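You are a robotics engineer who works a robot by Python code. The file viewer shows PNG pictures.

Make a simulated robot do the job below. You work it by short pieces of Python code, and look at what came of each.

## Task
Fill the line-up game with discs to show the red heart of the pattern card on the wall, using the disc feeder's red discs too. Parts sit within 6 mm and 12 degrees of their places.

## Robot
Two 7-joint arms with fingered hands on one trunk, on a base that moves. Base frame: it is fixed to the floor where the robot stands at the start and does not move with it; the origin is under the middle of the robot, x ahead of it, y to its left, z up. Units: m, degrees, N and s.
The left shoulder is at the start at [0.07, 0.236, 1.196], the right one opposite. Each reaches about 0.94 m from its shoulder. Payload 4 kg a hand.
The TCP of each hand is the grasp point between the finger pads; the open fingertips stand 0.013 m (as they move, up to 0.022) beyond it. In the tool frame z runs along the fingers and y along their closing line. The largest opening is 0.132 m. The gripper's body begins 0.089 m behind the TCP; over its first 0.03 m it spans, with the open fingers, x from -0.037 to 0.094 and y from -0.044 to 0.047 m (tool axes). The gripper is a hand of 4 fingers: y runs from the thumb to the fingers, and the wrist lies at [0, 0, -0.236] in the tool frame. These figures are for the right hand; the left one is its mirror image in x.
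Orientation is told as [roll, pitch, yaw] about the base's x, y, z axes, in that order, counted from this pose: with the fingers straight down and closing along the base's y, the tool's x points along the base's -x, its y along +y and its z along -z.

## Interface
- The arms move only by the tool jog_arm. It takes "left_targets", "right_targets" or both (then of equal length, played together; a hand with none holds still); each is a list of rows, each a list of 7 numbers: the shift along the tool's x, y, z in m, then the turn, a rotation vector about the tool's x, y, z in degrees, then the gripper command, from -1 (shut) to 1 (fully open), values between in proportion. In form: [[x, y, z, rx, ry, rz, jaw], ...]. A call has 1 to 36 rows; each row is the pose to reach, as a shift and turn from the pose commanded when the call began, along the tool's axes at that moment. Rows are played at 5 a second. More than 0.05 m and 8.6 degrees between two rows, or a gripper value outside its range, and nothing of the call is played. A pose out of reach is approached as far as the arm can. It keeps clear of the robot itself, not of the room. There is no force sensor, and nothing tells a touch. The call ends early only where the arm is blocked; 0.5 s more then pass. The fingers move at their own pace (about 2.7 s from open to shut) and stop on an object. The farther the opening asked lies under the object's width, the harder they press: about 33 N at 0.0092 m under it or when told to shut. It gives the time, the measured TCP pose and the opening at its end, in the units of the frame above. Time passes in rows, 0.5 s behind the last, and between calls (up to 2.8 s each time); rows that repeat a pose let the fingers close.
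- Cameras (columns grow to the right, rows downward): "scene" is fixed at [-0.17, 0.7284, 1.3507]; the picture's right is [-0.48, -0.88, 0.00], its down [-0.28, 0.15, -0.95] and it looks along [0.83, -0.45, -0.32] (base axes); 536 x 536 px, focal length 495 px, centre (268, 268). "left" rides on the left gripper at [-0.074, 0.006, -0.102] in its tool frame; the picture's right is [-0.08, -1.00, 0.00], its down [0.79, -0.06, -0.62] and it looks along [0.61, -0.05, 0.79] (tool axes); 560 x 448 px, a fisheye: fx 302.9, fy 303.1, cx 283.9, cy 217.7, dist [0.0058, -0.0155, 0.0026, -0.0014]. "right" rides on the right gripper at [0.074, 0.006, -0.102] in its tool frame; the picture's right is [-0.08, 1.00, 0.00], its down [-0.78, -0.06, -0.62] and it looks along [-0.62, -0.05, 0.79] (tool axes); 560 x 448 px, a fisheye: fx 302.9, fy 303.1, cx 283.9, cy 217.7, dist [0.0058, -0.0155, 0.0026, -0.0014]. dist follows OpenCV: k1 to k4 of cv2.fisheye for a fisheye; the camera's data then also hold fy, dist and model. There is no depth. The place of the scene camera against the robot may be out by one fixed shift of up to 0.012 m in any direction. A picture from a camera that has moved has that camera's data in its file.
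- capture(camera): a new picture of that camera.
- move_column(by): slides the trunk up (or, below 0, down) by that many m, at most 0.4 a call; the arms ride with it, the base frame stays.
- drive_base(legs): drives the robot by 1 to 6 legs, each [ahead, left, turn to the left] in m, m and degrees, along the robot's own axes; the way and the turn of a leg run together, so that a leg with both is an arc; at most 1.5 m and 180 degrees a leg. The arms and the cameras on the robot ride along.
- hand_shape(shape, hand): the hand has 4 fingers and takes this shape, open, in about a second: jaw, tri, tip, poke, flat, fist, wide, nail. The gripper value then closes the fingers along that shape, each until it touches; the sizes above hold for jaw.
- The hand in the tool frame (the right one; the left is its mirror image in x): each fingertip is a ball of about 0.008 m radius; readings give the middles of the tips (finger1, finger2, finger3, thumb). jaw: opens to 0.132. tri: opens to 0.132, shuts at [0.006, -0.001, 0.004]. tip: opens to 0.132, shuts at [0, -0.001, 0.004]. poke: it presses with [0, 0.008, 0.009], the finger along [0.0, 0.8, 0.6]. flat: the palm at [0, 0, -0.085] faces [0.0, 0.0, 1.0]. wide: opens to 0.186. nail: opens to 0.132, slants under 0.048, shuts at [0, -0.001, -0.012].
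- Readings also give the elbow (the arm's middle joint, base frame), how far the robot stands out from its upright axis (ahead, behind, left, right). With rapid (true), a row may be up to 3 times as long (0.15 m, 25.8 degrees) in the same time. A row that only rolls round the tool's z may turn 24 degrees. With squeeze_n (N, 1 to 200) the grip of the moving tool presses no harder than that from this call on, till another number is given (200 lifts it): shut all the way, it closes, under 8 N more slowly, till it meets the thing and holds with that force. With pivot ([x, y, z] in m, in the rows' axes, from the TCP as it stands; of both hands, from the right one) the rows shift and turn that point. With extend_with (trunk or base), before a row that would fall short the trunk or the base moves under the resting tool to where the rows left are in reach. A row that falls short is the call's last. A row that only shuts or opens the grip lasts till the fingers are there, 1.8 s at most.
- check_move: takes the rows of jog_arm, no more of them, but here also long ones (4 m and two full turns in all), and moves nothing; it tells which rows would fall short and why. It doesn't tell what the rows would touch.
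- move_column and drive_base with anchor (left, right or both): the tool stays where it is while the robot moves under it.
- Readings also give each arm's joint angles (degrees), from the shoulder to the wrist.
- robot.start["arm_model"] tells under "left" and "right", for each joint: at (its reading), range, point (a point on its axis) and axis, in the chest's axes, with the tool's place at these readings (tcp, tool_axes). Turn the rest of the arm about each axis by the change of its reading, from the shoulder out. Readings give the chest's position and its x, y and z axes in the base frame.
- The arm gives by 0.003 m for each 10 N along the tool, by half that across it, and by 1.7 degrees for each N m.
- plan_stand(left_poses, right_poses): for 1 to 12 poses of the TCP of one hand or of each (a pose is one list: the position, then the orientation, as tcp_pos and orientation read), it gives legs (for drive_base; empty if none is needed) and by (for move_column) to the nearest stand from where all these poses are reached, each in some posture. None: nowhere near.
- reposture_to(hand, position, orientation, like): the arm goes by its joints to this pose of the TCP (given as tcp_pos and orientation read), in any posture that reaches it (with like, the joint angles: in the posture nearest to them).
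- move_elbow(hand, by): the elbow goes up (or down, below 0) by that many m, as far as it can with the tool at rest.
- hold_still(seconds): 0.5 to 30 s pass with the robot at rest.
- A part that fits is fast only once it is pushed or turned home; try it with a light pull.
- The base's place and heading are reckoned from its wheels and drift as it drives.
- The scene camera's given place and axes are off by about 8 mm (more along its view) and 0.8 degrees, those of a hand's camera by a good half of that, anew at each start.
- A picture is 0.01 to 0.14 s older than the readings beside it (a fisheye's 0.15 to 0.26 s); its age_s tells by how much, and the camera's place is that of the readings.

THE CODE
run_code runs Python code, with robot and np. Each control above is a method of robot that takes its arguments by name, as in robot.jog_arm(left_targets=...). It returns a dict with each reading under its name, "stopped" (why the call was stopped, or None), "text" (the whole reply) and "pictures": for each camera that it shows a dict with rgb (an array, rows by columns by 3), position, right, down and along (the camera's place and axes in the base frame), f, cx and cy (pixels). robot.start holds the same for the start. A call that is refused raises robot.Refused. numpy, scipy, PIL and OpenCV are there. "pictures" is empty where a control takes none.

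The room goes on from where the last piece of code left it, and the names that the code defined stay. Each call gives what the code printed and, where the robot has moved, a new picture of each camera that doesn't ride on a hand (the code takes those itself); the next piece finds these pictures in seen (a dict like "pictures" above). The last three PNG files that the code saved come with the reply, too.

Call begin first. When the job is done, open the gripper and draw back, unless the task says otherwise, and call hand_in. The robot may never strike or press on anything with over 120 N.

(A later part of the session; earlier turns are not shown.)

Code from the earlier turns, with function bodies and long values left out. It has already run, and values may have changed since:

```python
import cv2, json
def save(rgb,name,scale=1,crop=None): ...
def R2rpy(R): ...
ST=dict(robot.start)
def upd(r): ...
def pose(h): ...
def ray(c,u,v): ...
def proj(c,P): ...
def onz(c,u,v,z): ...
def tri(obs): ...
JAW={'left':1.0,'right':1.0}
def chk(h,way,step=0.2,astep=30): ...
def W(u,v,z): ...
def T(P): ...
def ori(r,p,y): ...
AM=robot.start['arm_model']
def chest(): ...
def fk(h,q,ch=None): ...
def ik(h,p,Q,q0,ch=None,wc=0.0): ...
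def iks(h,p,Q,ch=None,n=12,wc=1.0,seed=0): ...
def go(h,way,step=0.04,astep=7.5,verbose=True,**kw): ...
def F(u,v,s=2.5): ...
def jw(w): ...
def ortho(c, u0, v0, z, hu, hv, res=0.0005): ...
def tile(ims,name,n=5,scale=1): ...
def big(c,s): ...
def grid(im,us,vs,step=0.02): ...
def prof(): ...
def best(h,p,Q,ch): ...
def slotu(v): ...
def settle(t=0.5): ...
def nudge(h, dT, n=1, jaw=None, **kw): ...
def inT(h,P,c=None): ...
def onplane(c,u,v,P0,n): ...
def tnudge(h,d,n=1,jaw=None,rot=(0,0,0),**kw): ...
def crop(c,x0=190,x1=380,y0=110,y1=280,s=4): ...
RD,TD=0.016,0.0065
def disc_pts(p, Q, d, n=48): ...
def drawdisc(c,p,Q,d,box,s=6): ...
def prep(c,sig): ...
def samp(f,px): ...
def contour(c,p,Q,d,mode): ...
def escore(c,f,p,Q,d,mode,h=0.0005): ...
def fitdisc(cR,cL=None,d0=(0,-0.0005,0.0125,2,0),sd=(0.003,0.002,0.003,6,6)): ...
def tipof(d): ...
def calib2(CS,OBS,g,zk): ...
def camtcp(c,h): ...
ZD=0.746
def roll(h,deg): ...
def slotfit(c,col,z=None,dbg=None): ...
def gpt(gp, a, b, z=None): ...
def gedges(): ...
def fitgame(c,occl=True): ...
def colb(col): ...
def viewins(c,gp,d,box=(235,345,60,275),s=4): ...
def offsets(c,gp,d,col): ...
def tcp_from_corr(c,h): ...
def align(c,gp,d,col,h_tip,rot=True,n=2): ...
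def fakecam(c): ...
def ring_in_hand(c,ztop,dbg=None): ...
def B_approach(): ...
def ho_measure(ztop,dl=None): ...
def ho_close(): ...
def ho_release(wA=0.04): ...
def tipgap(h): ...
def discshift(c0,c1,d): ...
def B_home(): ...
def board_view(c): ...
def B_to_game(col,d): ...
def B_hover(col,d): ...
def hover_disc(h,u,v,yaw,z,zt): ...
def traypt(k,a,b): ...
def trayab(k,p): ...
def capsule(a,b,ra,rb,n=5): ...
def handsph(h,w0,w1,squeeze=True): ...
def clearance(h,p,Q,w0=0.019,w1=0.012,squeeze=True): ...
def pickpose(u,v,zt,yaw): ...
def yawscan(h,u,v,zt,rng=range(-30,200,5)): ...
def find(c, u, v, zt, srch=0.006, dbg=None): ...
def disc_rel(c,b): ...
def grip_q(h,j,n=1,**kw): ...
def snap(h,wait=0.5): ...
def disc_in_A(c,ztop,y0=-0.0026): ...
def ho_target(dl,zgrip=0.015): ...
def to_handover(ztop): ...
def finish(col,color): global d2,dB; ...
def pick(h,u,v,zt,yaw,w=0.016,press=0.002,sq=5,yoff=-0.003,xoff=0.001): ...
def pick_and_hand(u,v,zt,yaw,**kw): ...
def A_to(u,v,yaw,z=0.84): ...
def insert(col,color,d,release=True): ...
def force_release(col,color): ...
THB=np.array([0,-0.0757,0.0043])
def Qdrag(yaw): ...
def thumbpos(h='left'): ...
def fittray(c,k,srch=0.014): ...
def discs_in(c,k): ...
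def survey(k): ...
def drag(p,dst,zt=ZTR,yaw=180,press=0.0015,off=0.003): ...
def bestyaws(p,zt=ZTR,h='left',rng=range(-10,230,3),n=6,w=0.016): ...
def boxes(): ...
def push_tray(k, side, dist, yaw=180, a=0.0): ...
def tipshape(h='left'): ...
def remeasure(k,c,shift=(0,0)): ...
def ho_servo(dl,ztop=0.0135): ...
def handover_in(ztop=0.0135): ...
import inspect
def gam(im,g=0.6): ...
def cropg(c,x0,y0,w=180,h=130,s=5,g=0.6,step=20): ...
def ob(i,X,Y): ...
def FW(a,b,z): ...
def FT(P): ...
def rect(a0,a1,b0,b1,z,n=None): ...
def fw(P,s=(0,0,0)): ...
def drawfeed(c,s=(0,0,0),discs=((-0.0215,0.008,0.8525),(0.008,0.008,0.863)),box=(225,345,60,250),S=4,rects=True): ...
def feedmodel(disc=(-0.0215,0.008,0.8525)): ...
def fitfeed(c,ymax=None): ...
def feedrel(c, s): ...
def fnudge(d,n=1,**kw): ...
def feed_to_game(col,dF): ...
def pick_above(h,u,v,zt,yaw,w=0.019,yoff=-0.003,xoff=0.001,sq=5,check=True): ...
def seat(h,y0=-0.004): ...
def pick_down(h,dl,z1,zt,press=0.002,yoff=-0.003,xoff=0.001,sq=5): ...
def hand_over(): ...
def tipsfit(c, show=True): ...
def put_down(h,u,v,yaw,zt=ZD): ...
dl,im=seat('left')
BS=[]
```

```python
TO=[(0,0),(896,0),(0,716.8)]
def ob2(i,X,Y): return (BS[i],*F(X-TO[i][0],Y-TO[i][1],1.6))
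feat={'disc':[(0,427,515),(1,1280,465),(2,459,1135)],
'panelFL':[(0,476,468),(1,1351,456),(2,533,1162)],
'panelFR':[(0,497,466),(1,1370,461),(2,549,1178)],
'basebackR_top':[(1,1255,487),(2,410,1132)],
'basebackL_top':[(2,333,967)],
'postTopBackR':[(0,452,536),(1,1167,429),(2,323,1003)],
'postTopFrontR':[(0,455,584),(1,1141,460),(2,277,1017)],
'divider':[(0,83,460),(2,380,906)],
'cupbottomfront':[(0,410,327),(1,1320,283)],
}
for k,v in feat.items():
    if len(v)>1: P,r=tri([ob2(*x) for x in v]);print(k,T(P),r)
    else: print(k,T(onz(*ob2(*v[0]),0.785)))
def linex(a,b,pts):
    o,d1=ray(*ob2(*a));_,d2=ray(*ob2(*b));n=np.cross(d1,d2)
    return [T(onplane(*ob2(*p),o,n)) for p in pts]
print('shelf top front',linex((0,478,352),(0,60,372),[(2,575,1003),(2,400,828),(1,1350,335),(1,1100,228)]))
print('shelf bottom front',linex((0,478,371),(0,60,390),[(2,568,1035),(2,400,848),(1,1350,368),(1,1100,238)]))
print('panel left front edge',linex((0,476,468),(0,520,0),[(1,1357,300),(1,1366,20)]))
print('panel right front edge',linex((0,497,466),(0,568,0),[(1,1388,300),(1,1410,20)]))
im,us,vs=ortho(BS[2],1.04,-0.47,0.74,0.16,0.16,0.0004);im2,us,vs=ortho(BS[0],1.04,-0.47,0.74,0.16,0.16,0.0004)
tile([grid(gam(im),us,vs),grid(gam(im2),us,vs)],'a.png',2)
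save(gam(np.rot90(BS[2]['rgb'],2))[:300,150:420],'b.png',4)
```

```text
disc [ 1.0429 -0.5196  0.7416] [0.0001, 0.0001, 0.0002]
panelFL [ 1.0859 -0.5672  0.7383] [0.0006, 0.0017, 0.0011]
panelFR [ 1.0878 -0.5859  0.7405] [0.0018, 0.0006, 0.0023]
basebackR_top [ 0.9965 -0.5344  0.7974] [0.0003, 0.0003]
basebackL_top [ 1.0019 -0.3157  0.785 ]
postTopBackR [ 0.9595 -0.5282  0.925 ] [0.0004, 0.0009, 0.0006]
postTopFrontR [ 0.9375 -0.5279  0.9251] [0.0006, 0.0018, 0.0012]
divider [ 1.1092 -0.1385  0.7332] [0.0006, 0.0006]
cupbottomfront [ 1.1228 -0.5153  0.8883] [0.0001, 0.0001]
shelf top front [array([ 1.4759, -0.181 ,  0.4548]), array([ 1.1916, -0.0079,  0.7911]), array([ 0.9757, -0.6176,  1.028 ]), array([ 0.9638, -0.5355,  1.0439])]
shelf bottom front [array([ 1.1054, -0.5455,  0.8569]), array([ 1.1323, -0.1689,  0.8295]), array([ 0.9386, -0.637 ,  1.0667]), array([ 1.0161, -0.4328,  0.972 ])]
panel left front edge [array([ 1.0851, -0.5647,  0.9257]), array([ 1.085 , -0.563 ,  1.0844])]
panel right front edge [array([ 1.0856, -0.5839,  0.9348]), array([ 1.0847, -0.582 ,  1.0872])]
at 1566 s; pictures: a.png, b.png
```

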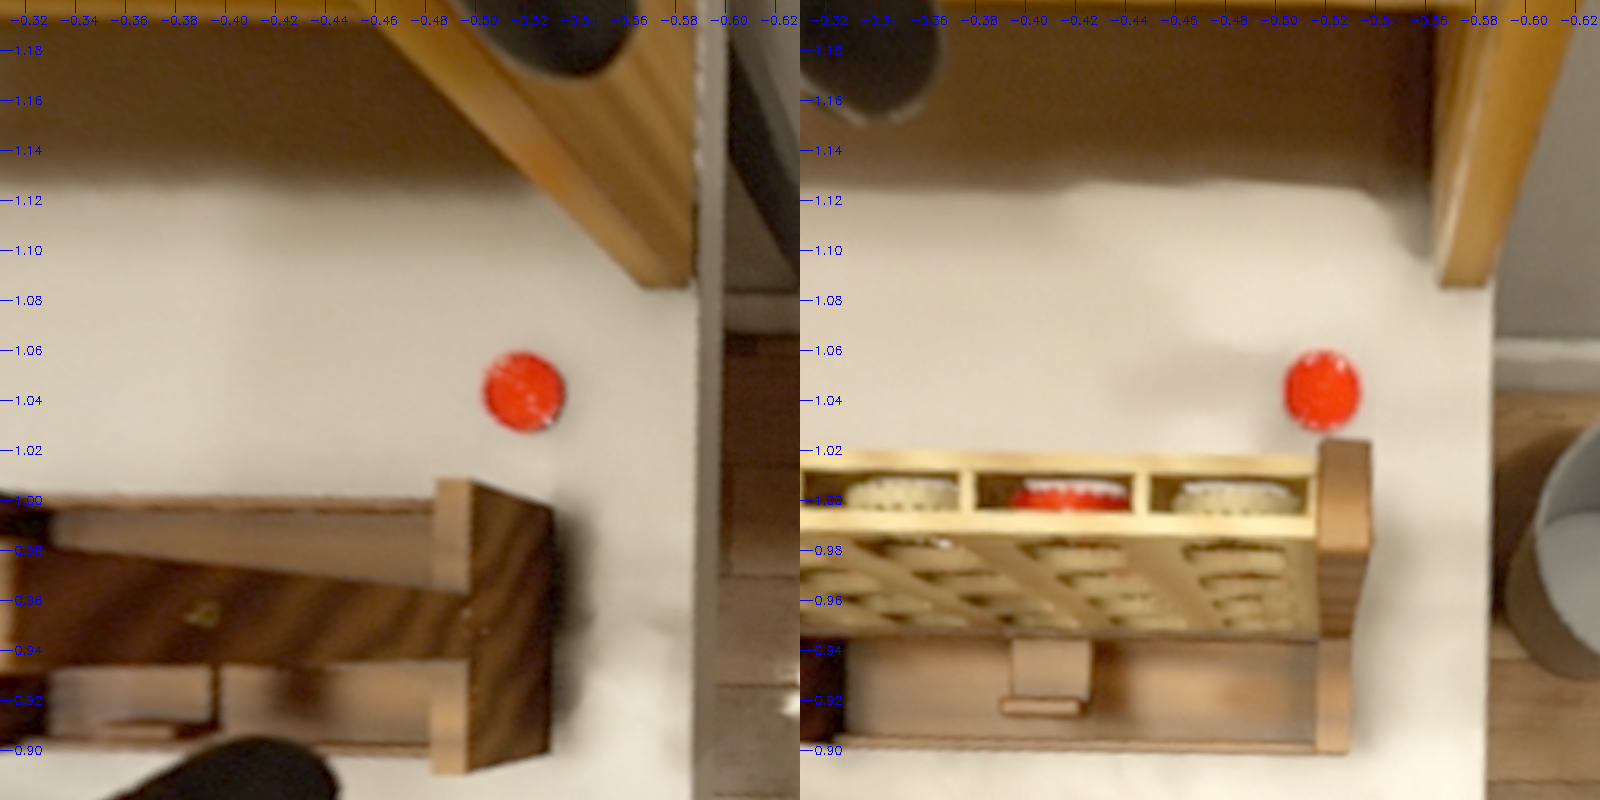

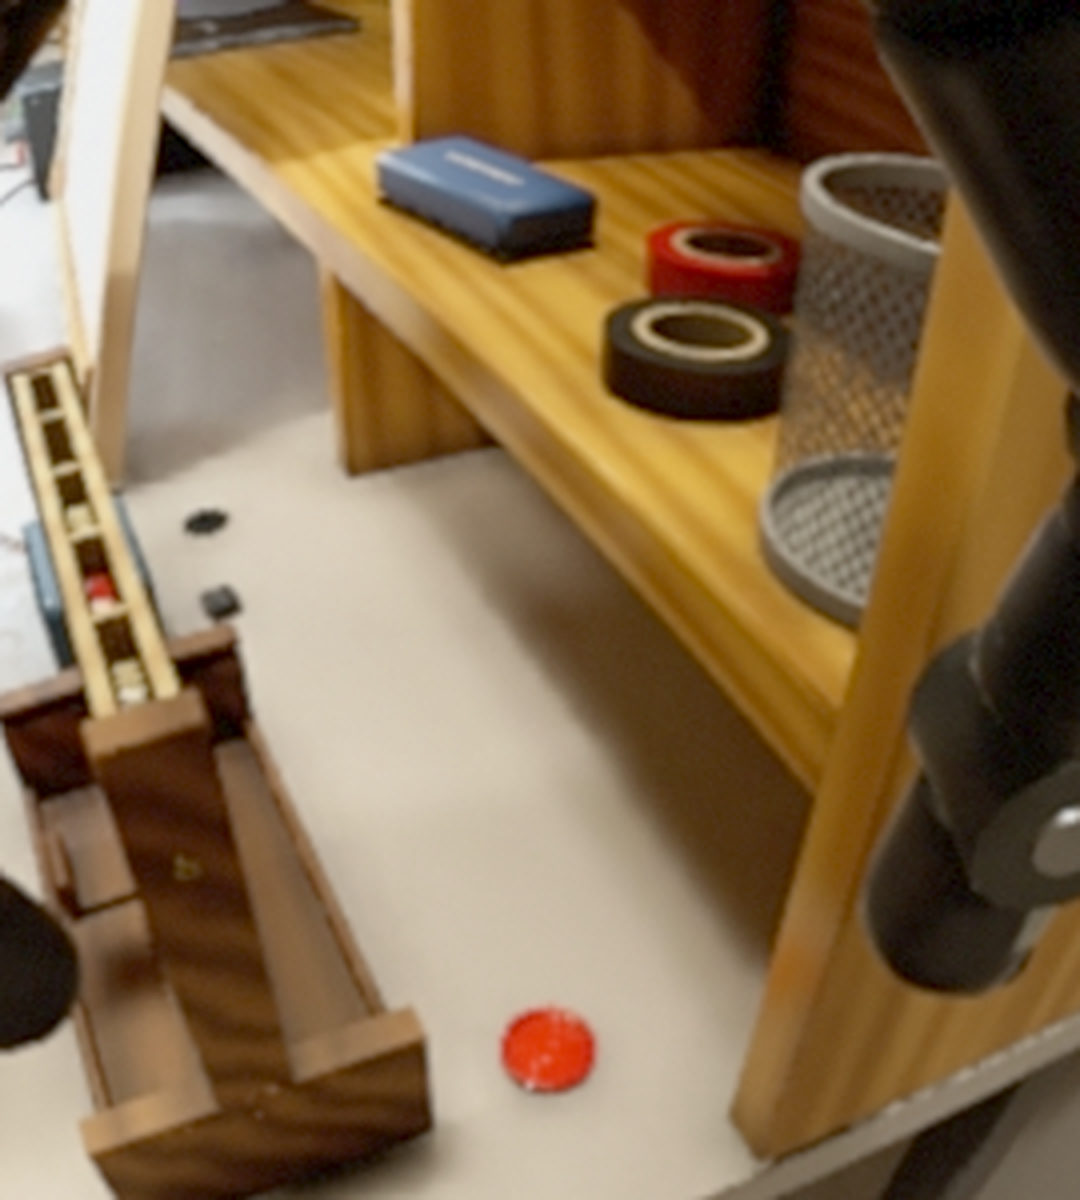

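```python
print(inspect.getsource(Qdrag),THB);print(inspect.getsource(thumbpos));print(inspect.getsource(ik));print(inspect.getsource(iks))
print('shelf',T(onplane(*ob2(0,481,352),W(0,-0.565,0),W(0,1,0))),T(onplane(*ob2(0,480,371),W(0,-0.565,0),W(0,1,0))),T(onz(*ob2(0,280,358),0.887)))
go('right',[(W(0.90,-0.66,1.0),ori(0,0,100))])
upd(robot.hand_shape(shape='wide',hand='right'));JAW['right']=1.0
c=snap('right');print(ST['right_fingertips'])
print([j['range'] for j in robot.start['arm_model']['right']['joints']] if 'joints' in robot.start['arm_model']['right'] else robot.start['arm_model']['right'].keys())
save(gam(c['rgb']),'a.png',1.6)
```

```text
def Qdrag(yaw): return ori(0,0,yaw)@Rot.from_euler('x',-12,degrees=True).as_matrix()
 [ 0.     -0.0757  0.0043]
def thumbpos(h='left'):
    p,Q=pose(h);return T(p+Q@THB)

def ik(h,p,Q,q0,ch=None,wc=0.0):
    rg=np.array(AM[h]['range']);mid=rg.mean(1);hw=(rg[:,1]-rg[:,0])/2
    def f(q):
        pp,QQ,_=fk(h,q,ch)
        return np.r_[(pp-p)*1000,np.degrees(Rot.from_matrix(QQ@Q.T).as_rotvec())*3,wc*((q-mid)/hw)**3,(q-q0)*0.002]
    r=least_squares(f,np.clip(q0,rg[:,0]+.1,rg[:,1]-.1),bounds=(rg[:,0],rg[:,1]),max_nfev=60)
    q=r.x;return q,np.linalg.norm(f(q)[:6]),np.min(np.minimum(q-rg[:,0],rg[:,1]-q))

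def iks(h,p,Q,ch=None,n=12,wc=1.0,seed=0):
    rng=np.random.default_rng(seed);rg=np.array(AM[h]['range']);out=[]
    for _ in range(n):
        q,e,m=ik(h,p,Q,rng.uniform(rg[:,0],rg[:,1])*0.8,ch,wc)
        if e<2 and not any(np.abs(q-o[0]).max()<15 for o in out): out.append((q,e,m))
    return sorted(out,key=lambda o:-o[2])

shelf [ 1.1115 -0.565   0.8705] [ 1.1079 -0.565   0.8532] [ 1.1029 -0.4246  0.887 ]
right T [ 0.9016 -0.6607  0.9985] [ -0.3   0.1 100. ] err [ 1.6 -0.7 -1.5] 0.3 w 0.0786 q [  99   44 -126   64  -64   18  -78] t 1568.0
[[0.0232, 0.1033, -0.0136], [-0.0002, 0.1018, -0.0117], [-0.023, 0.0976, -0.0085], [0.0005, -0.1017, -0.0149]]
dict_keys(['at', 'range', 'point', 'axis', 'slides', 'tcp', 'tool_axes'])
at 1570 s; pictures: scene, a.png
```

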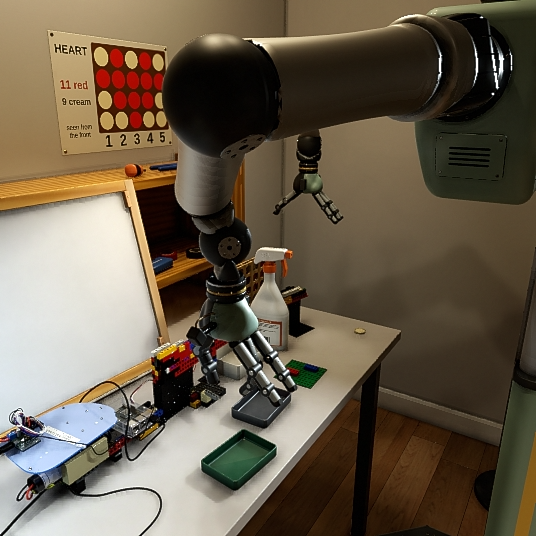

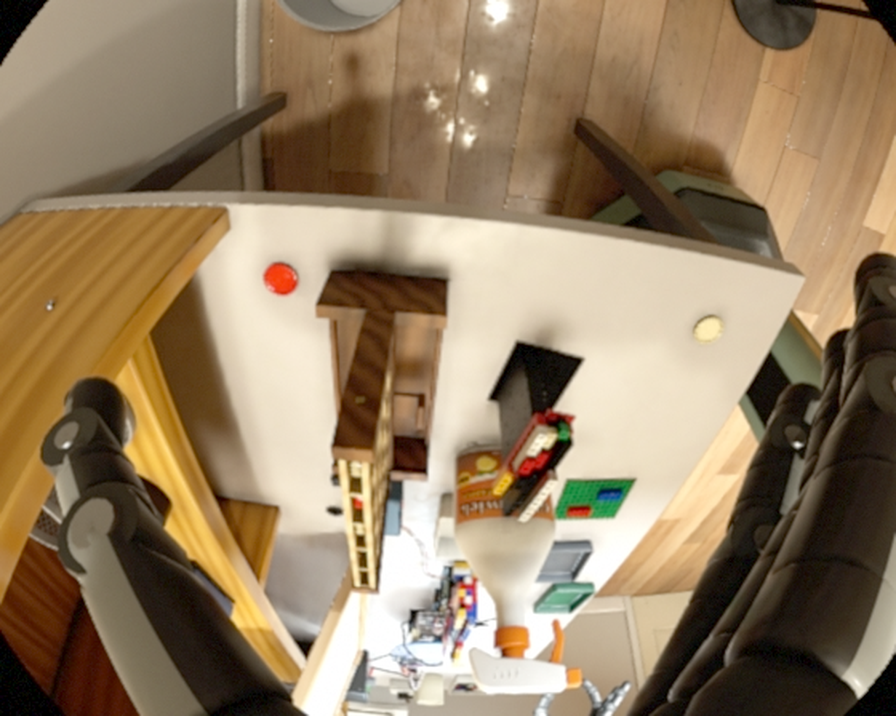

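```python
im,us,vs=ortho(c,0.85,-0.53,0.74,0.31,0.12,0.0005);save(np.rot90(grid(gam(im),us,vs),1),'a.png',1.2)
THW=np.array([0.0003,-0.1017,-0.0149])
def Qw(yaw,fu,fv):
    z=W(np.tan(np.radians(fu)),np.tan(np.radians(fv)),-1);z/=np.linalg.norm(z);y=ori(0,0,yaw)[:,1];y=y-z*(y@z);y/=np.linalg.norm(y);return np.array([np.cross(y,z),y,z]).T
def widesph():
    S=[];lab=[]
    def add(s,l): S.extend(s);lab.extend([l]*len(s))
    add(capsule((0,-0.1017,-0.017),(0,-0.095,-0.04),0.0095,0.012),'th1');add(capsule((0,-0.095,-0.04),(0,-0.075,-0.07),0.013,0.015),'th2');add(capsule((0,-0.075,-0.07),(0,-0.03,-0.115),0.015,0.02),'th3')
    for x in(-0.023,0,0.023): add(capsule((x,0.102,-0.012),(x,0.035,-0.09),0.009,0.013,12),'fing')
    for x in(-0.012,0.012):
        for y in(-0.02,0.02): add(capsule((x,y,-0.11),(x,y,-0.15),0.03,0.03),'palm')
    add(capsule((0,0,-0.15),(0,0,-0.25),0.05,0.055),'wrist');add([(0.088,0.006,-0.115,0.03)],'cam')
    return np.array(S,float),np.array(lab)
OBS=[('panel',1.085,1.4,-0.587,-0.563,0.74,1.25),('shelf',1.10,1.4,-0.57,0.3,0.85,0.89),('post',0.936,0.961,-0.532,-0.31,0.74,0.927),('gbase',0.899,0.998,-0.533,-0.31,0.74,0.798),
('table',0.56,1.4,-0.589,0.5,0.70,0.74),('feeder',0.775,0.84,-0.475,-0.35,0.74,0.87)]
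def clr(p,Q,SS=None):
    S,lab=SS or widesph();P=T(S[:,:3]@Q.T+p);out={}
    for n,u0,u1,v0,v1,z0,z1 in OBS:
        lo=np.array([u0,v0,z0]);hi=np.array([u1,v1,z1]);dd=np.linalg.norm(np.maximum(np.maximum(lo-P,P-hi),0),axis=1)-S[:,3];i=np.argmin(dd);out[n]=(round(float(dd[i])*1000),str(lab[i]))
    return out
print(AM['right']['range'],ST['chest_position'] if 'chest_position' in ST else [k for k in ST if 'chest' in k])
for yaw,fu,fv in((165,12,10),(155,12,12),(150,10,15),(170,15,15)):
    Q=Qw(yaw,fu,fv)
    for uv in((1.0435,-0.5195),(1.04,-0.562),(0.97,-0.562)):
        p=W(*uv,0.7545)-Q@THW;print(yaw,fu,fv,uv,T(p),clr(p,Q))
    p=W(1.0435,-0.5195,0.7545)-Q@THW
    print(robot.plan_stand(right_poses=[[*map(float,p),*map(float,R2rpy(Q))]])['text'])
```

```text
[[-66.0, 170.0], [-23.0, 147.0], [-147.0, 147.0], [2.0, 144.0], [-84.0, 84.0], [-115.0, 115.0], [-172.0, 172.0]] ['chest position', 'chest axes']
165 12 10 (1.0435, -0.5195) [ 1.0239 -0.6137  0.7183] {'panel': (44, 'th2'), 'shelf': (63, 'cam'), 'post': (53, 'th3'), 'gbase': (20, 'th2'), 'table': (7, 'th1'), 'feeder': (174, 'wrist')}
165 12 10 (1.04, -0.562) [ 1.0204 -0.6562  0.7183] {'panel': (36, 'th1'), 'shelf': (80, 'th2'), 'post': (70, 'th2'), 'gbase': (40, 'th2'), 'table': (7, 'th1'), 'feeder': (203, 'palm')}
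165 12 10 (0.97, -0.562) [ 0.9504 -0.6562  0.7183] {'panel': (106, 'th1'), 'shelf': (132, 'cam'), 'post': (22, 'th1'), 'gbase': (20, 'th1'), 'table': (7, 'th1'), 'feeder': (144, 'th2')}
legs: [[0.15, 0.0, 0.0]]
by: -0.2
155 12 12 (1.0435, -0.5195) [ 1.0074 -0.6063  0.7128] {'panel': (46, 'th2'), 'shelf': (78, 'th2'), 'post': (47, 'palm'), 'gbase': (17, 'th2'), 'table': (7, 'th1'), 'feeder': (162, 'wrist')}
155 12 12 (1.04, -0.562) [ 1.0039 -0.6488  0.7128] {'panel': (36, 'th1'), 'shelf': (84, 'th2'), 'post': (69, 'th2'), 'gbase': (39, 'th2'), 'table': (7, 'th1'), 'feeder': (192, 'palm')}
155 12 12 (0.97, -0.562) [ 0.9339 -0.6488  0.7128] {'panel': (106, 'th1'), 'shelf': (143, 'th2'), 'post': (22, 'th1'), 'gbase': (20, 'th1'), 'table': (7, 'th1'), 'feeder': (143, 'th2')}
legs: [[0.15, 0.0, 0.0]]
by: -0.2
150 10 15 (1.0435, -0.5195) [ 0.9978 -0.5997  0.7093] {'panel': (45, 'th2'), 'shelf': (79, 'th2'), 'post': (45, 'palm'), 'gbase': (17, 'th2'), 'table': (7, 'th1'), 'feeder': (160, 'palm')}
150 10 15 (1.04, -0.562) [ 0.9943 -0.6422  0.7093] {'panel': (36, 'th1'), 'shelf': (85, 'th2'), 'post': (69, 'th2'), 'gbase': (40, 'th2'), 'table': (7, 'th1'), 'feeder': (189, 'palm')}
150 10 15 (0.97, -0.562) [ 0.9243 -0.6422  0.7093] {'panel': (106, 'th1'), 'shelf': (143, 'th2'), 'post': (22, 'th1'), 'gbase': (20, 'th1'), 'table': (7, 'th1'), 'feeder': (144, 'th2')}
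legs: [[0.15, 0.0, 0.0]]
by: -0.2
170 15 15 (1.0435, -0.5195) [ 1.0362 -0.6126  0.7117] {'panel': (42, 'palm'), 'shelf': (64, 'cam'), 'post': (56, 'th2'), 'gbase': (22, 'th2'), 'table': (7, 'th1'), 'feeder': (184, 'palm')}
170 15 15 (1.04, -0.562) [ 1.0327 -0.6551  0.7117] {'panel': (36, 'th1'), 'shelf': (83, 'th2'), 'post': (70, 'th2'), 'gbase': (41, 'th1'), 'table': (7, 'th1'), 'feeder': (204, 'th2')}
170 15 15 (0.97, -0.562) [ 0.9627 -0.6551  0.7117] {'panel': (105, 'cam'), 'shelf': (128, 'cam'), 'post': (22, 'th1'), 'gbase': (20, 'th1'), 'table': (7, 'th1'), 'feeder': (145, 'th2')}
legs: [[0.15, 0.0, 0.0]]
by: -0.3
at 1570 s; pictures: scene, a.png
```

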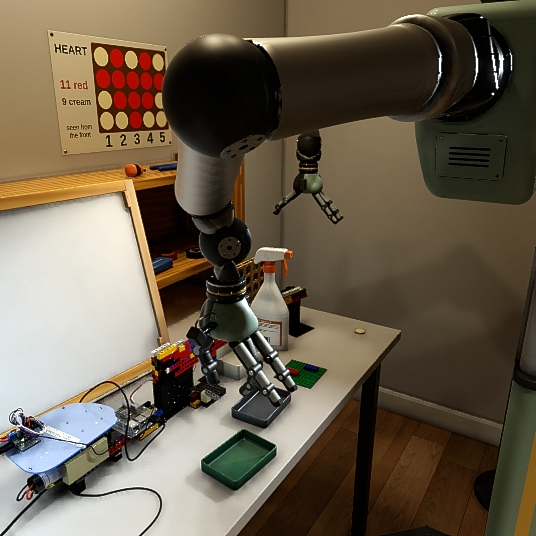

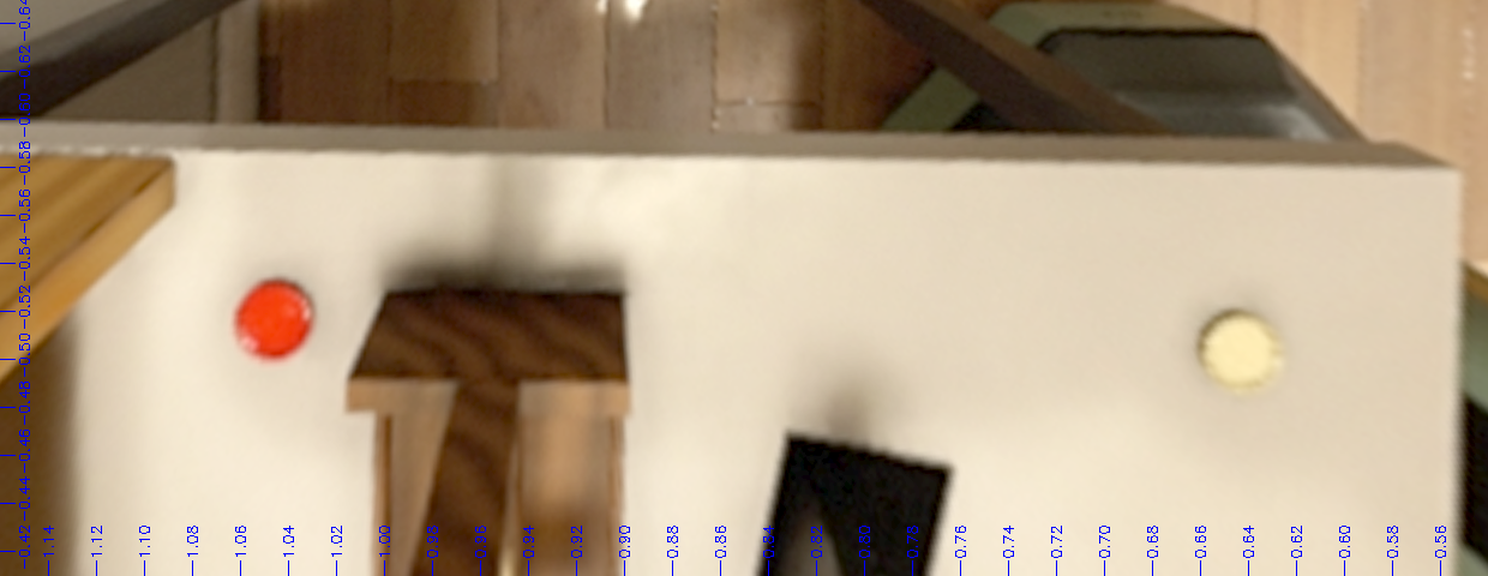

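```python
c0,C0=chest();print(T(c0))
q0=np.array(ST['right_joint angles'])
for dz in(-0.2,-0.25,-0.3):
  for yaw,fu,fv in((165,12,10),(160,20,8),(160,25,8)):
    Q=Qw(yaw,fu,fv);p=W(1.0435,-0.5195,0.7545)-Q@THW
    q,e,m=ik('right',p,Q,q0+[0,0,0,0,0,0,-50],(c0+[0,0,dz],C0),wc=0.5);pts=fk('right',q,(c0+[0,0,dz],C0))[2]
    print(dz,yaw,fu,fv,np.round(q).astype(int),round(e,1),round(m),'elbow',T(pts[3]),'wrist',T(pts[5]),min(v[0] for k,v in clr(p,Q).items() if k!='table'))
```

```text
[ 0.3    -0.2054  1.3934]
-0.2 165 12 10 [  80   23 -138   24  -32   44 -133] 0.0 9 elbow [ 0.6807 -0.562   1.1119] wrist [ 0.9754 -0.654   0.9461] 20
-0.2 160 20 8 [  80   36 -115   44  -40   17 -143] 0.0 29 elbow [ 0.6523 -0.6262  1.1269] wrist [ 0.9407 -0.6437  0.9374] 12
-0.2 160 25 8 [  78   40 -112   51  -35   11 -143] 0.0 29 elbow [ 0.6371 -0.6474  1.1244] wrist [ 0.9258 -0.6431  0.9287] 9
-0.25 165 12 10 [  87   27 -130   32  -44   38 -142] 0.0 17 elbow [ 0.6798 -0.5835  1.1036] wrist [ 0.9754 -0.654   0.9461] 20
-0.25 160 20 8 [  85   40 -113   51  -45   15 -142] 0.0 30 elbow [ 0.6448 -0.6455  1.1078] wrist [ 0.9407 -0.6437  0.9374] 12
-0.25 160 25 8 [  84   44 -110   58  -40    8 -143] 0.0 29 elbow [ 0.6288 -0.6652  1.1029] wrist [ 0.9258 -0.6431  0.9287] 9
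-0.3 165 12 10 [  93   30 -128   38  -50   36 -144] 0.0 19 elbow [ 0.6751 -0.5988  1.0889] wrist [ 0.9754 -0.654   0.9461] 20
-0.3 160 20 8 [  91   42 -113   56  -50   14 -142] 0.0 30 elbow [ 0.6383 -0.6571  1.0866] wrist [ 0.9407 -0.6437  0.9374] 12
-0.3 160 25 8 [  89   46 -109   62  -46    8 -142] 0.0 30 elbow [ 0.6217 -0.6765  1.0792] wrist [ 0.9258 -0.6431  0.9287] 9
at 1570 s; pictures: none, as the robot has not moved
```

```python
print(T(pose('left')[0]))
r=chk('left',[(W(0.68,0.17,1.17),ori(0,0,90))])
assert 'every row is in reach' in r['text']
go('left',[(W(0.68,0.17,1.17),ori(0,0,90))])
print(T(chest()[0]))
r=upd(robot.move_column(by=float(1.145-chest()[0][2]),anchor='right'));print(r['stopped'],T(chest()[0]),T(pose('left')[0]),T(pose('right')[0]),np.round(ST['right_joint angles']))
```

```text
[0.6313 0.1506 0.9209]
every row is in reach
left fingertips at the last pose, as now bent (base frame): [[0.404, 0.454, 1.181], [0.479, 0.47, 1.164], [0.427, 0.414, 1.181], [0.531, 0.501, 1.165]]
left T [0.6812 0.1651 1.1683] [ 0.   0.  90.1] err [ 1.2 -4.9 -1.7] 0.1 w 0.0432 q [ 152   71 -142  130  -85   18  -37] t 1571.8
[ 0.301  -0.2068  1.3911]
None [ 0.2996 -0.2049  1.1503] [0.6808 0.1673 0.9226] [ 0.9014 -0.6622  1.0012] [ 127.   37. -138.   62.  -84.   36.  -87.]
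at 1576 s; pictures: scene
```

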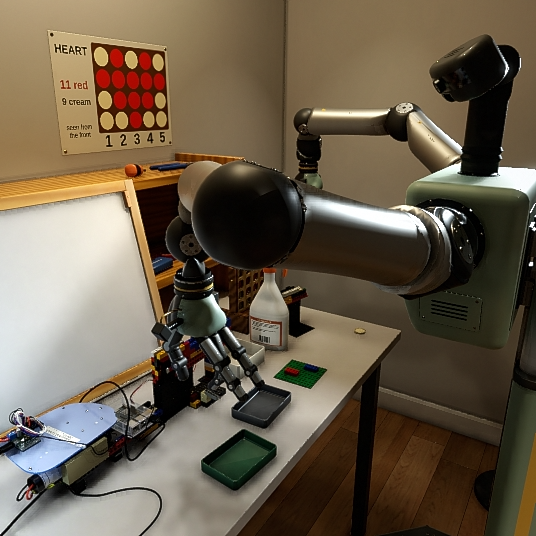

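```python
QD=Qw(162,15,8)
def tp(u,v,z): return W(u,v,z)-QD@THW
def thw():
    p,Q=pose('right');return T(p+Q@THW)
way=[(W(0.90,-0.72,0.93),Qw(130,8,4)),(tp(0.93,-0.61,0.85),QD),(tp(1.0,-0.58,0.80),QD),(tp(1.04,-0.56,0.785),QD),(tp(1.0435,-0.5195,0.775),QD),(tp(1.0435,-0.5195,0.754),QD),(tp(1.04,-0.56,0.754),QD),(tp(0.86,-0.56,0.754),QD),(tp(0.74,-0.545,0.754),QD)]
r=chk('right',way)
for w in way: print(clr(w[0],w[1]))
assert 'every row is in reach' in r['text']
go('right',way[:3],step=0.03);print(thw(),T(chest()[0]),T(pose('left')[0]))
c=snap('right');save(gam(c['rgb']),'a.png',1.8)
```

```text
every row is in reach
right fingertips at the last pose, as now bent (base frame): [[0.987, -0.29, 0.715], [0.964, -0.293, 0.709], [0.942, -0.293, 0.701], [0.913, -0.101, 0.754]]
{'panel': (121, 'th1'), 'shelf': (159, 'th1'), 'post': (120, 'th1'), 'gbase': (196, 'th1'), 'table': (223, 'th1'), 'feeder': (234, 'th1')}
{'panel': (148, 'th1'), 'shelf': (166, 'th1'), 'post': (69, 'th1'), 'gbase': (85, 'th1'), 'table': (104, 'th1'), 'feeder': (152, 'th1')}
{'panel': (76, 'th1'), 'shelf': (101, 'th2'), 'post': (52, 'th1'), 'gbase': (38, 'th1'), 'table': (52, 'th1'), 'feeder': (177, 'th2')}
{'panel': (36, 'th1'), 'shelf': (67, 'th2'), 'post': (67, 'th2'), 'gbase': (38, 'th2'), 'table': (37, 'th1'), 'feeder': (192, 'palm')}
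{'panel': (45, 'cam'), 'shelf': (66, 'cam'), 'post': (48, 'th3'), 'gbase': (20, 'th2'), 'table': (27, 'th1'), 'feeder': (163, 'palm')}
{'panel': (45, 'cam'), 'shelf': (66, 'cam'), 'post': (48, 'th3'), 'gbase': (16, 'th2'), 'table': (6, 'th1'), 'feeder': (161, 'wrist')}
{'panel': (36, 'th1'), 'shelf': (82, 'th2'), 'post': (67, 'th2'), 'gbase': (37, 'th2'), 'table': (6, 'th1'), 'feeder': (191, 'palm')}
{'panel': (198, 'cam'), 'shelf': (220, 'cam'), 'post': (72, 'th1'), 'gbase': (39, 'th1'), 'table': (6, 'th1'), 'feeder': (78, 'th1')}
{'panel': (303, 'cam'), 'shelf': (322, 'cam'), 'post': (188, 'th1'), 'gbase': (151, 'th1'), 'table': (6, 'th1'), 'feeder': (69, 'th1')}
right T [ 0.9783 -0.6701  0.7644] [-11.7  11.8 162.1] err [ 1.4  3.7 -0.7] 0.3 w 0.1859 q [  96   46 -124   57  -49   23 -144] t 1580.0
[ 1.0014 -0.5761  0.7989] [ 0.3005 -0.2057  1.1482] [0.6814 0.1672 0.9225]
at 1581 s; pictures: scene, a.png
```

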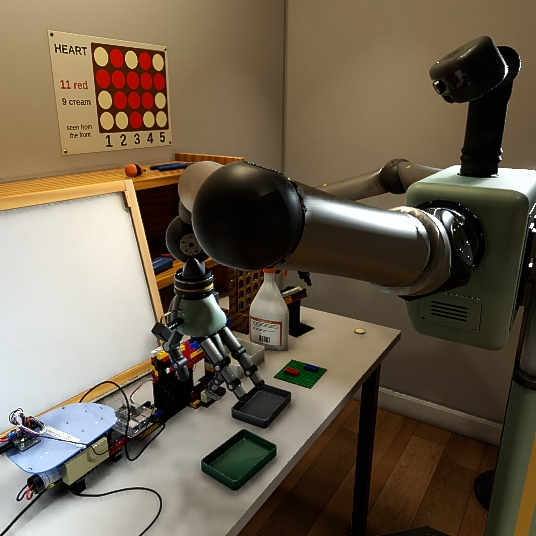

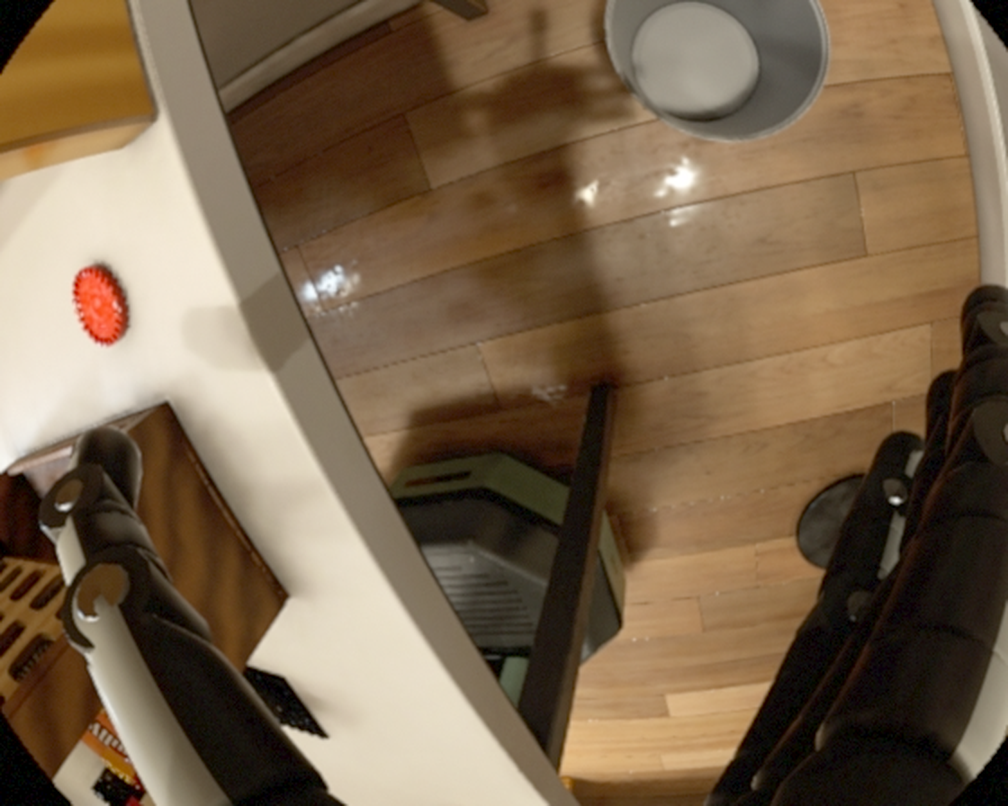

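```python
def dview(c,b=None,box=(0,200,110,330),S=4):
    im=gam(big(c,S),0.8).copy();p,Q=c['tcp'];Tm=p+Q@THW
    for P,col in((Tm,(0,255,0)),(np.r_[Tm[:2],ZD],(255,0,255))):
        x=np.round((proj(c,P)[0]+.5)*S-.5).astype(int);cv2.circle(im,tuple(map(int,x)),3,col,-1)
    if b is not None:
        t=np.linspace(0,2*np.pi,50);P=W(b[0],b[1],ZD)+RD*np.stack([np.cos(t),np.sin(t),0*t],1)
        for x in np.round((proj(c,P)+.5)*S-.5).astype(int): cv2.circle(im,tuple(map(int,x)),1,(0,255,255),-1)
    return im[box[2]*S:box[3]*S,box[0]*S:box[1]*S]
b0,*r=find(c,1.0435,-0.5195,ZD,srch=0.008);print(b0,r);i0=dview(c,b0)
go('right',[(tp(1.04,-0.56,0.785),QD),(tp(1.0435,-0.523,0.775),QD)],step=0.012)
c=snap('right');b,*r=find(c,b0[0],b0[1],ZD,srch=0.006);print(b,r,thw(),ST['right_fingertips'][3])
tile([i0,dview(c,b)],'a.png',2)
```

```text
[ 1.0426 -0.5167  0.746 ] [0.43, 0.32, array([-0.2, -1.4])]
right T [ 1.0211 -0.6183  0.7387] [-12.3  12.  162. ] err [ 0.6 -1.4 -1.4] 0.3 w 0.1859 q [  90   35 -123   46  -46   26 -141] t 1582.6
[ 1.0428 -0.5162  0.746 ] [0.4, 0.5, array([ 0.4, -1.5])] [ 1.0448 -0.5247  0.7745] [0.0005, -0.1017, -0.0149]
at 1583 s; pictures: scene, a.png
```

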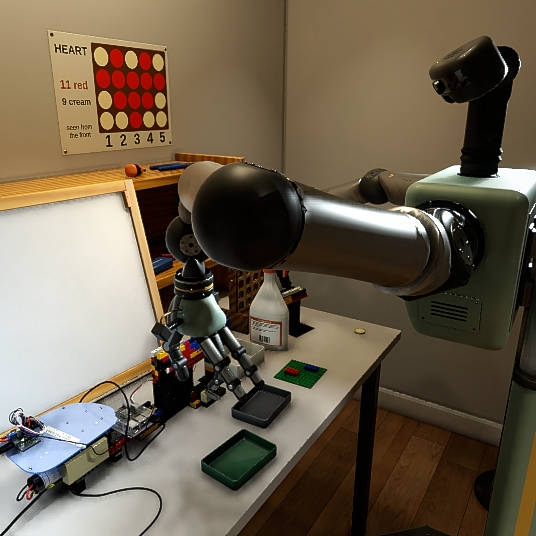

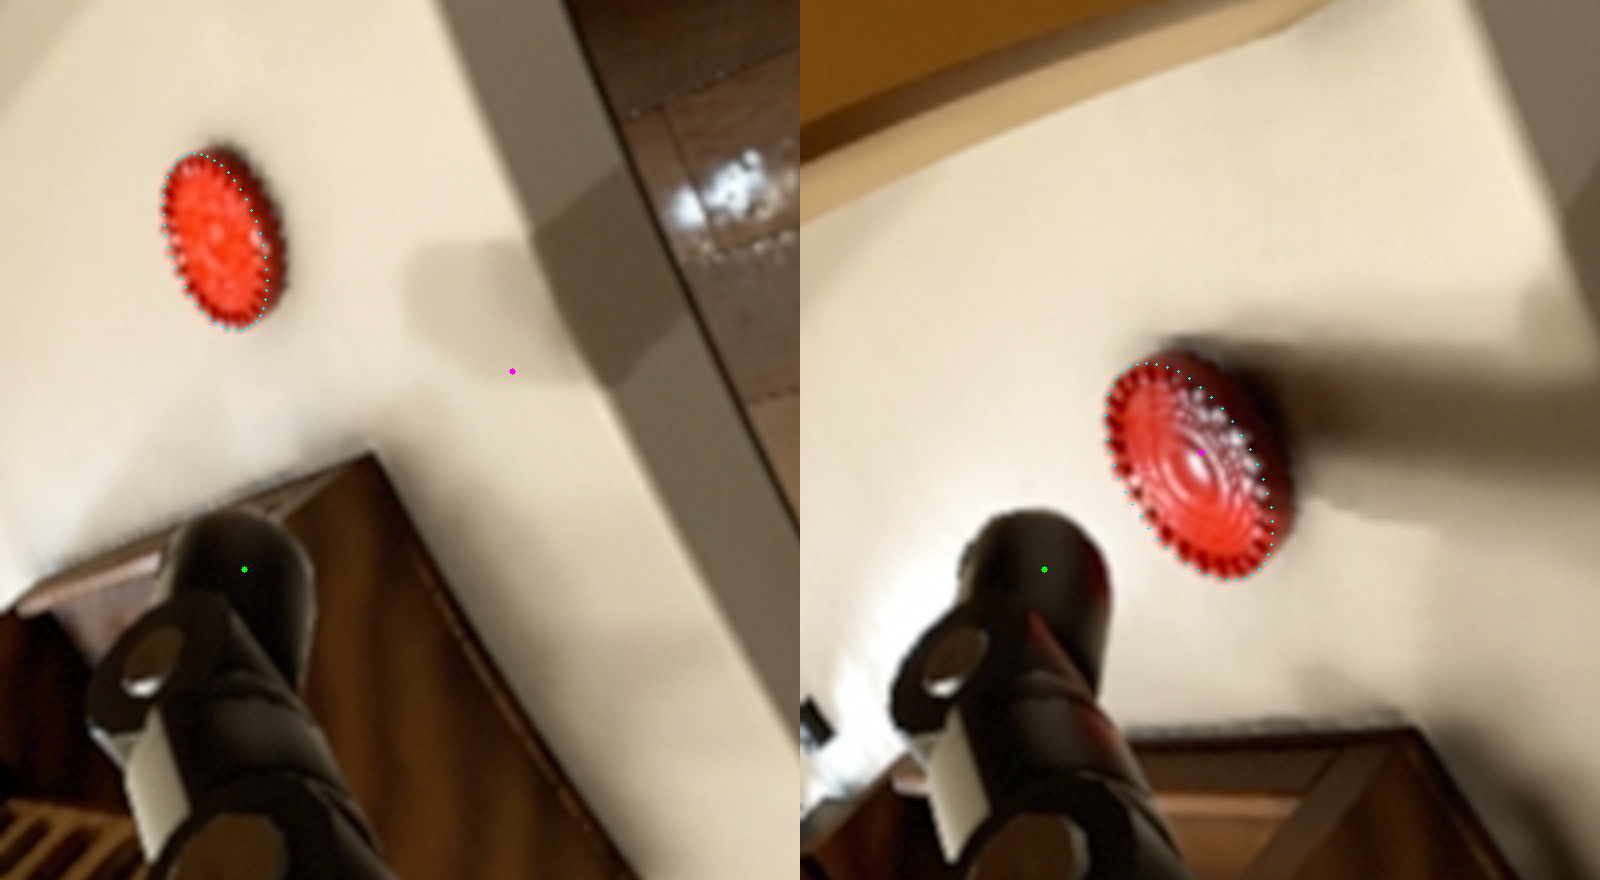

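```python
t=thw();nudge('right',[1.0425-t[0],-0.520-t[1],0.759-t[2]],n=4)
c=snap('right');t=(thw()+T(c['tcp'][0]+c['tcp'][1]@THW))/2;print(t);i0=dview(c,b,box=(10,130,190,310),S=6)
nudge('right',[np.clip(1.0425-t[0],-.002,.002),np.clip(-0.520-t[1],-.002,.002),0.753-t[2]],n=4)
c=snap('right');t=(thw()+T(c['tcp'][0]+c['tcp'][1]@THW))/2;print(t,ST['right_fingertips'][3]);i1=dview(c,b,box=(10,130,190,310),S=6)
tile([i0,i1],'a.png',2)
```

```text
[ 1.0413 -0.5195  0.76  ]
[ 1.0426 -0.5204  0.754 ] [0.0006, -0.1022, -0.0165]
at 1587 s; pictures: scene, a.png
```

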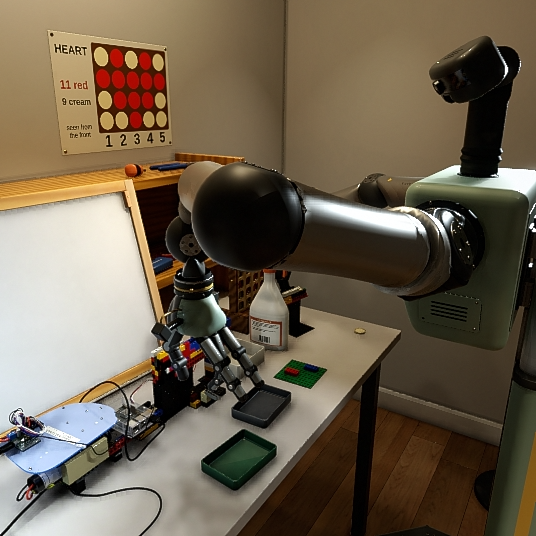

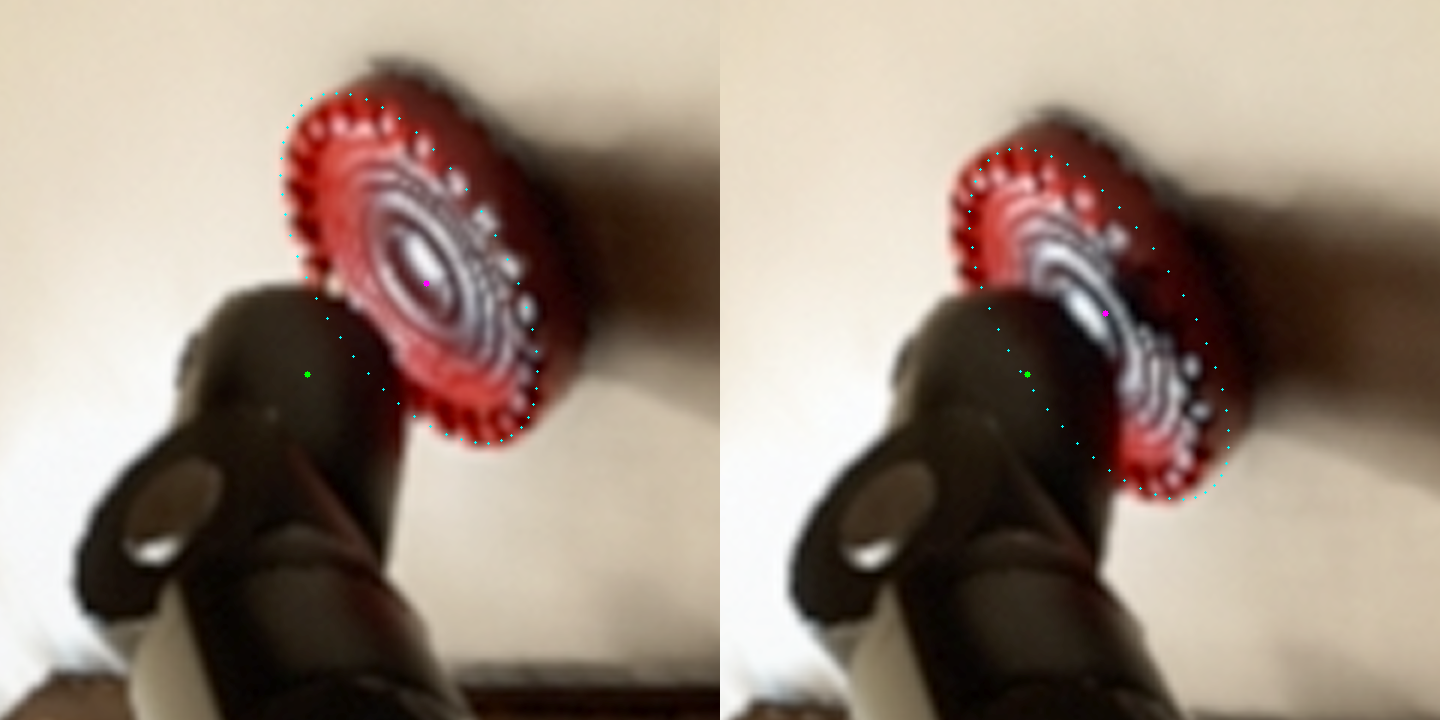

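```python
def dstep(du,dv,b,z=0.7535,step=0.003):
    t=thw();n=int(np.hypot(du,dv)/step)+1
    nudge('right',[du,dv,np.clip(z-t[2],-0.001,0.001)],n=n)
    c=snap('right');t=(thw()+T(c['tcp'][0]+c['tcp'][1]@THW))/2
    b2,*r=find(c,t[0]+(b[0]-tprev[0]),t[1]+(b[1]-tprev[1]),ZD,srch=0.007);print('thumb',t,'disc',b2,r,'rel',np.round((b2-t)[:2]*1000,1),ST['right_fingertips'][3])
    tprev[:]=t;return b2,c
tprev=t.copy();b=np.array([1.0428,-0.517,ZD])
b,c=dstep(0,-0.015,b)
tile([i1,dview(c,b,box=(10,130,190,310),S=6)],'a.png',2)
```

```text
thumb [ 1.0426 -0.5346  0.754 ] disc [ 1.0429 -0.5286  0.746 ] [0.33, 0.35, array([-0.1, -0.4])] rel [0.3 6. ] [0.0006, -0.1022, -0.0165]
at 1589 s; pictures: scene, a.png
```

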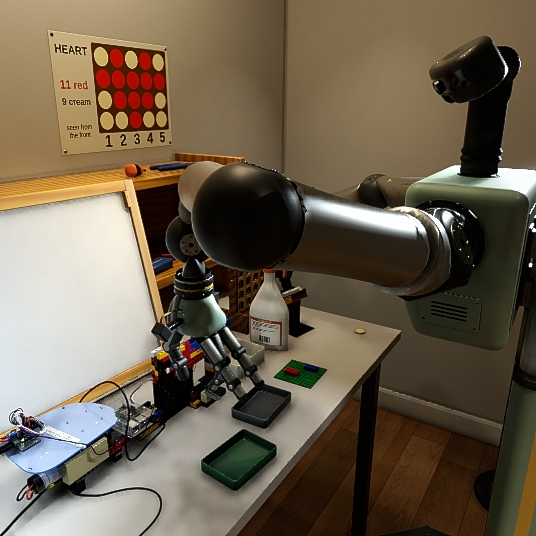

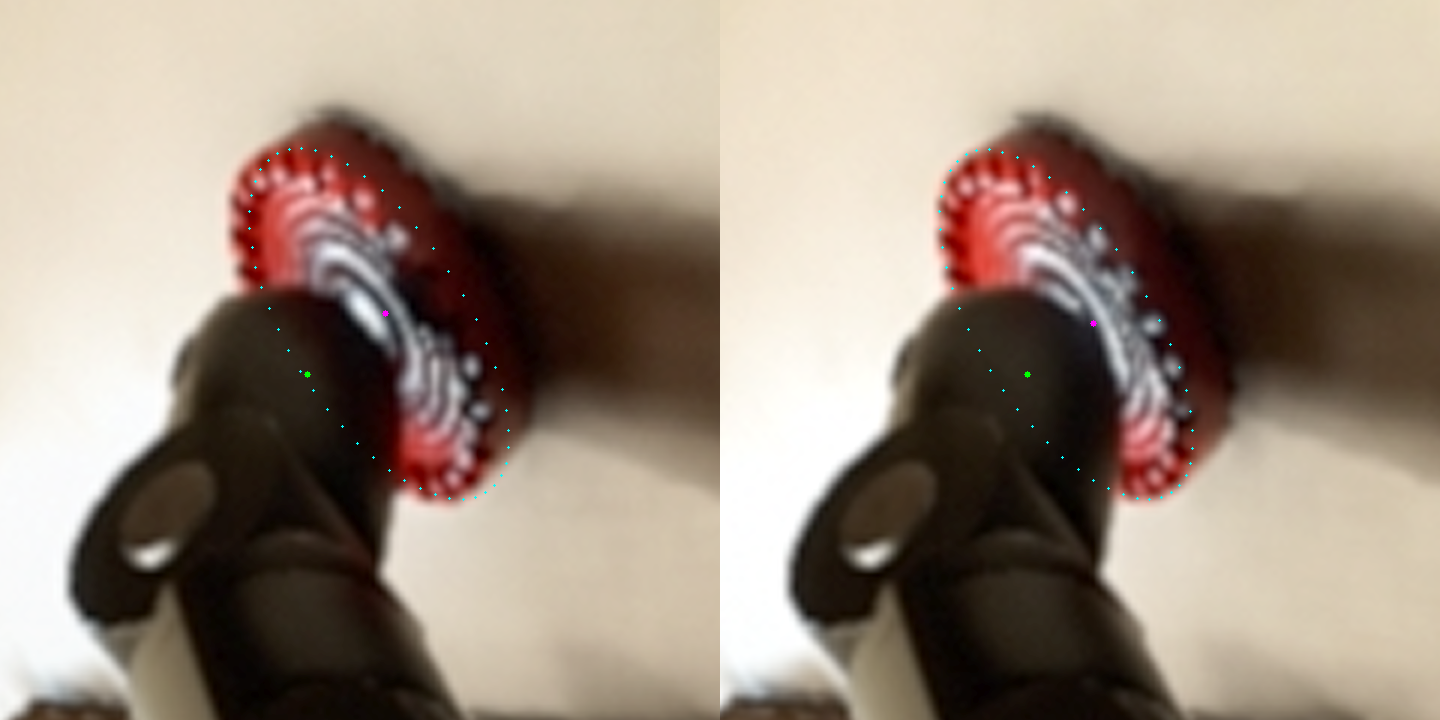

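```python
b,c=dstep(-0.002,-0.012,b);i0=dview(c,b,box=(10,130,190,310),S=6)
assert np.linalg.norm((b-tprev)[:2])<0.011
b,c=dstep(-0.004,-0.011,b)
im,us,vs=ortho(c,1.0,-0.55,0.74,0.09,0.06,0.00025)
save(np.hstack([i0,dview(c,b,box=(10,130,190,310),S=6),grid(gam(im),us,vs)]),'a.png')
```

```text
thumb [ 1.0397 -0.5477  0.7533] disc [ 1.0399 -0.5385  0.746 ] [0.33, 0.31, array([ 0.4, -0.8])] rel [0.2 9.3] [0.0006, -0.1022, -0.0165]
thumb [ 1.0344 -0.5578  0.753 ] disc [ 1.0351 -0.548   0.746 ] [0.32, 0.28, array([-0., -0.])] rel [0.7 9.8] [-0.0004, -0.1027, -0.0162]
at 1592 s; pictures: scene, a.png
```

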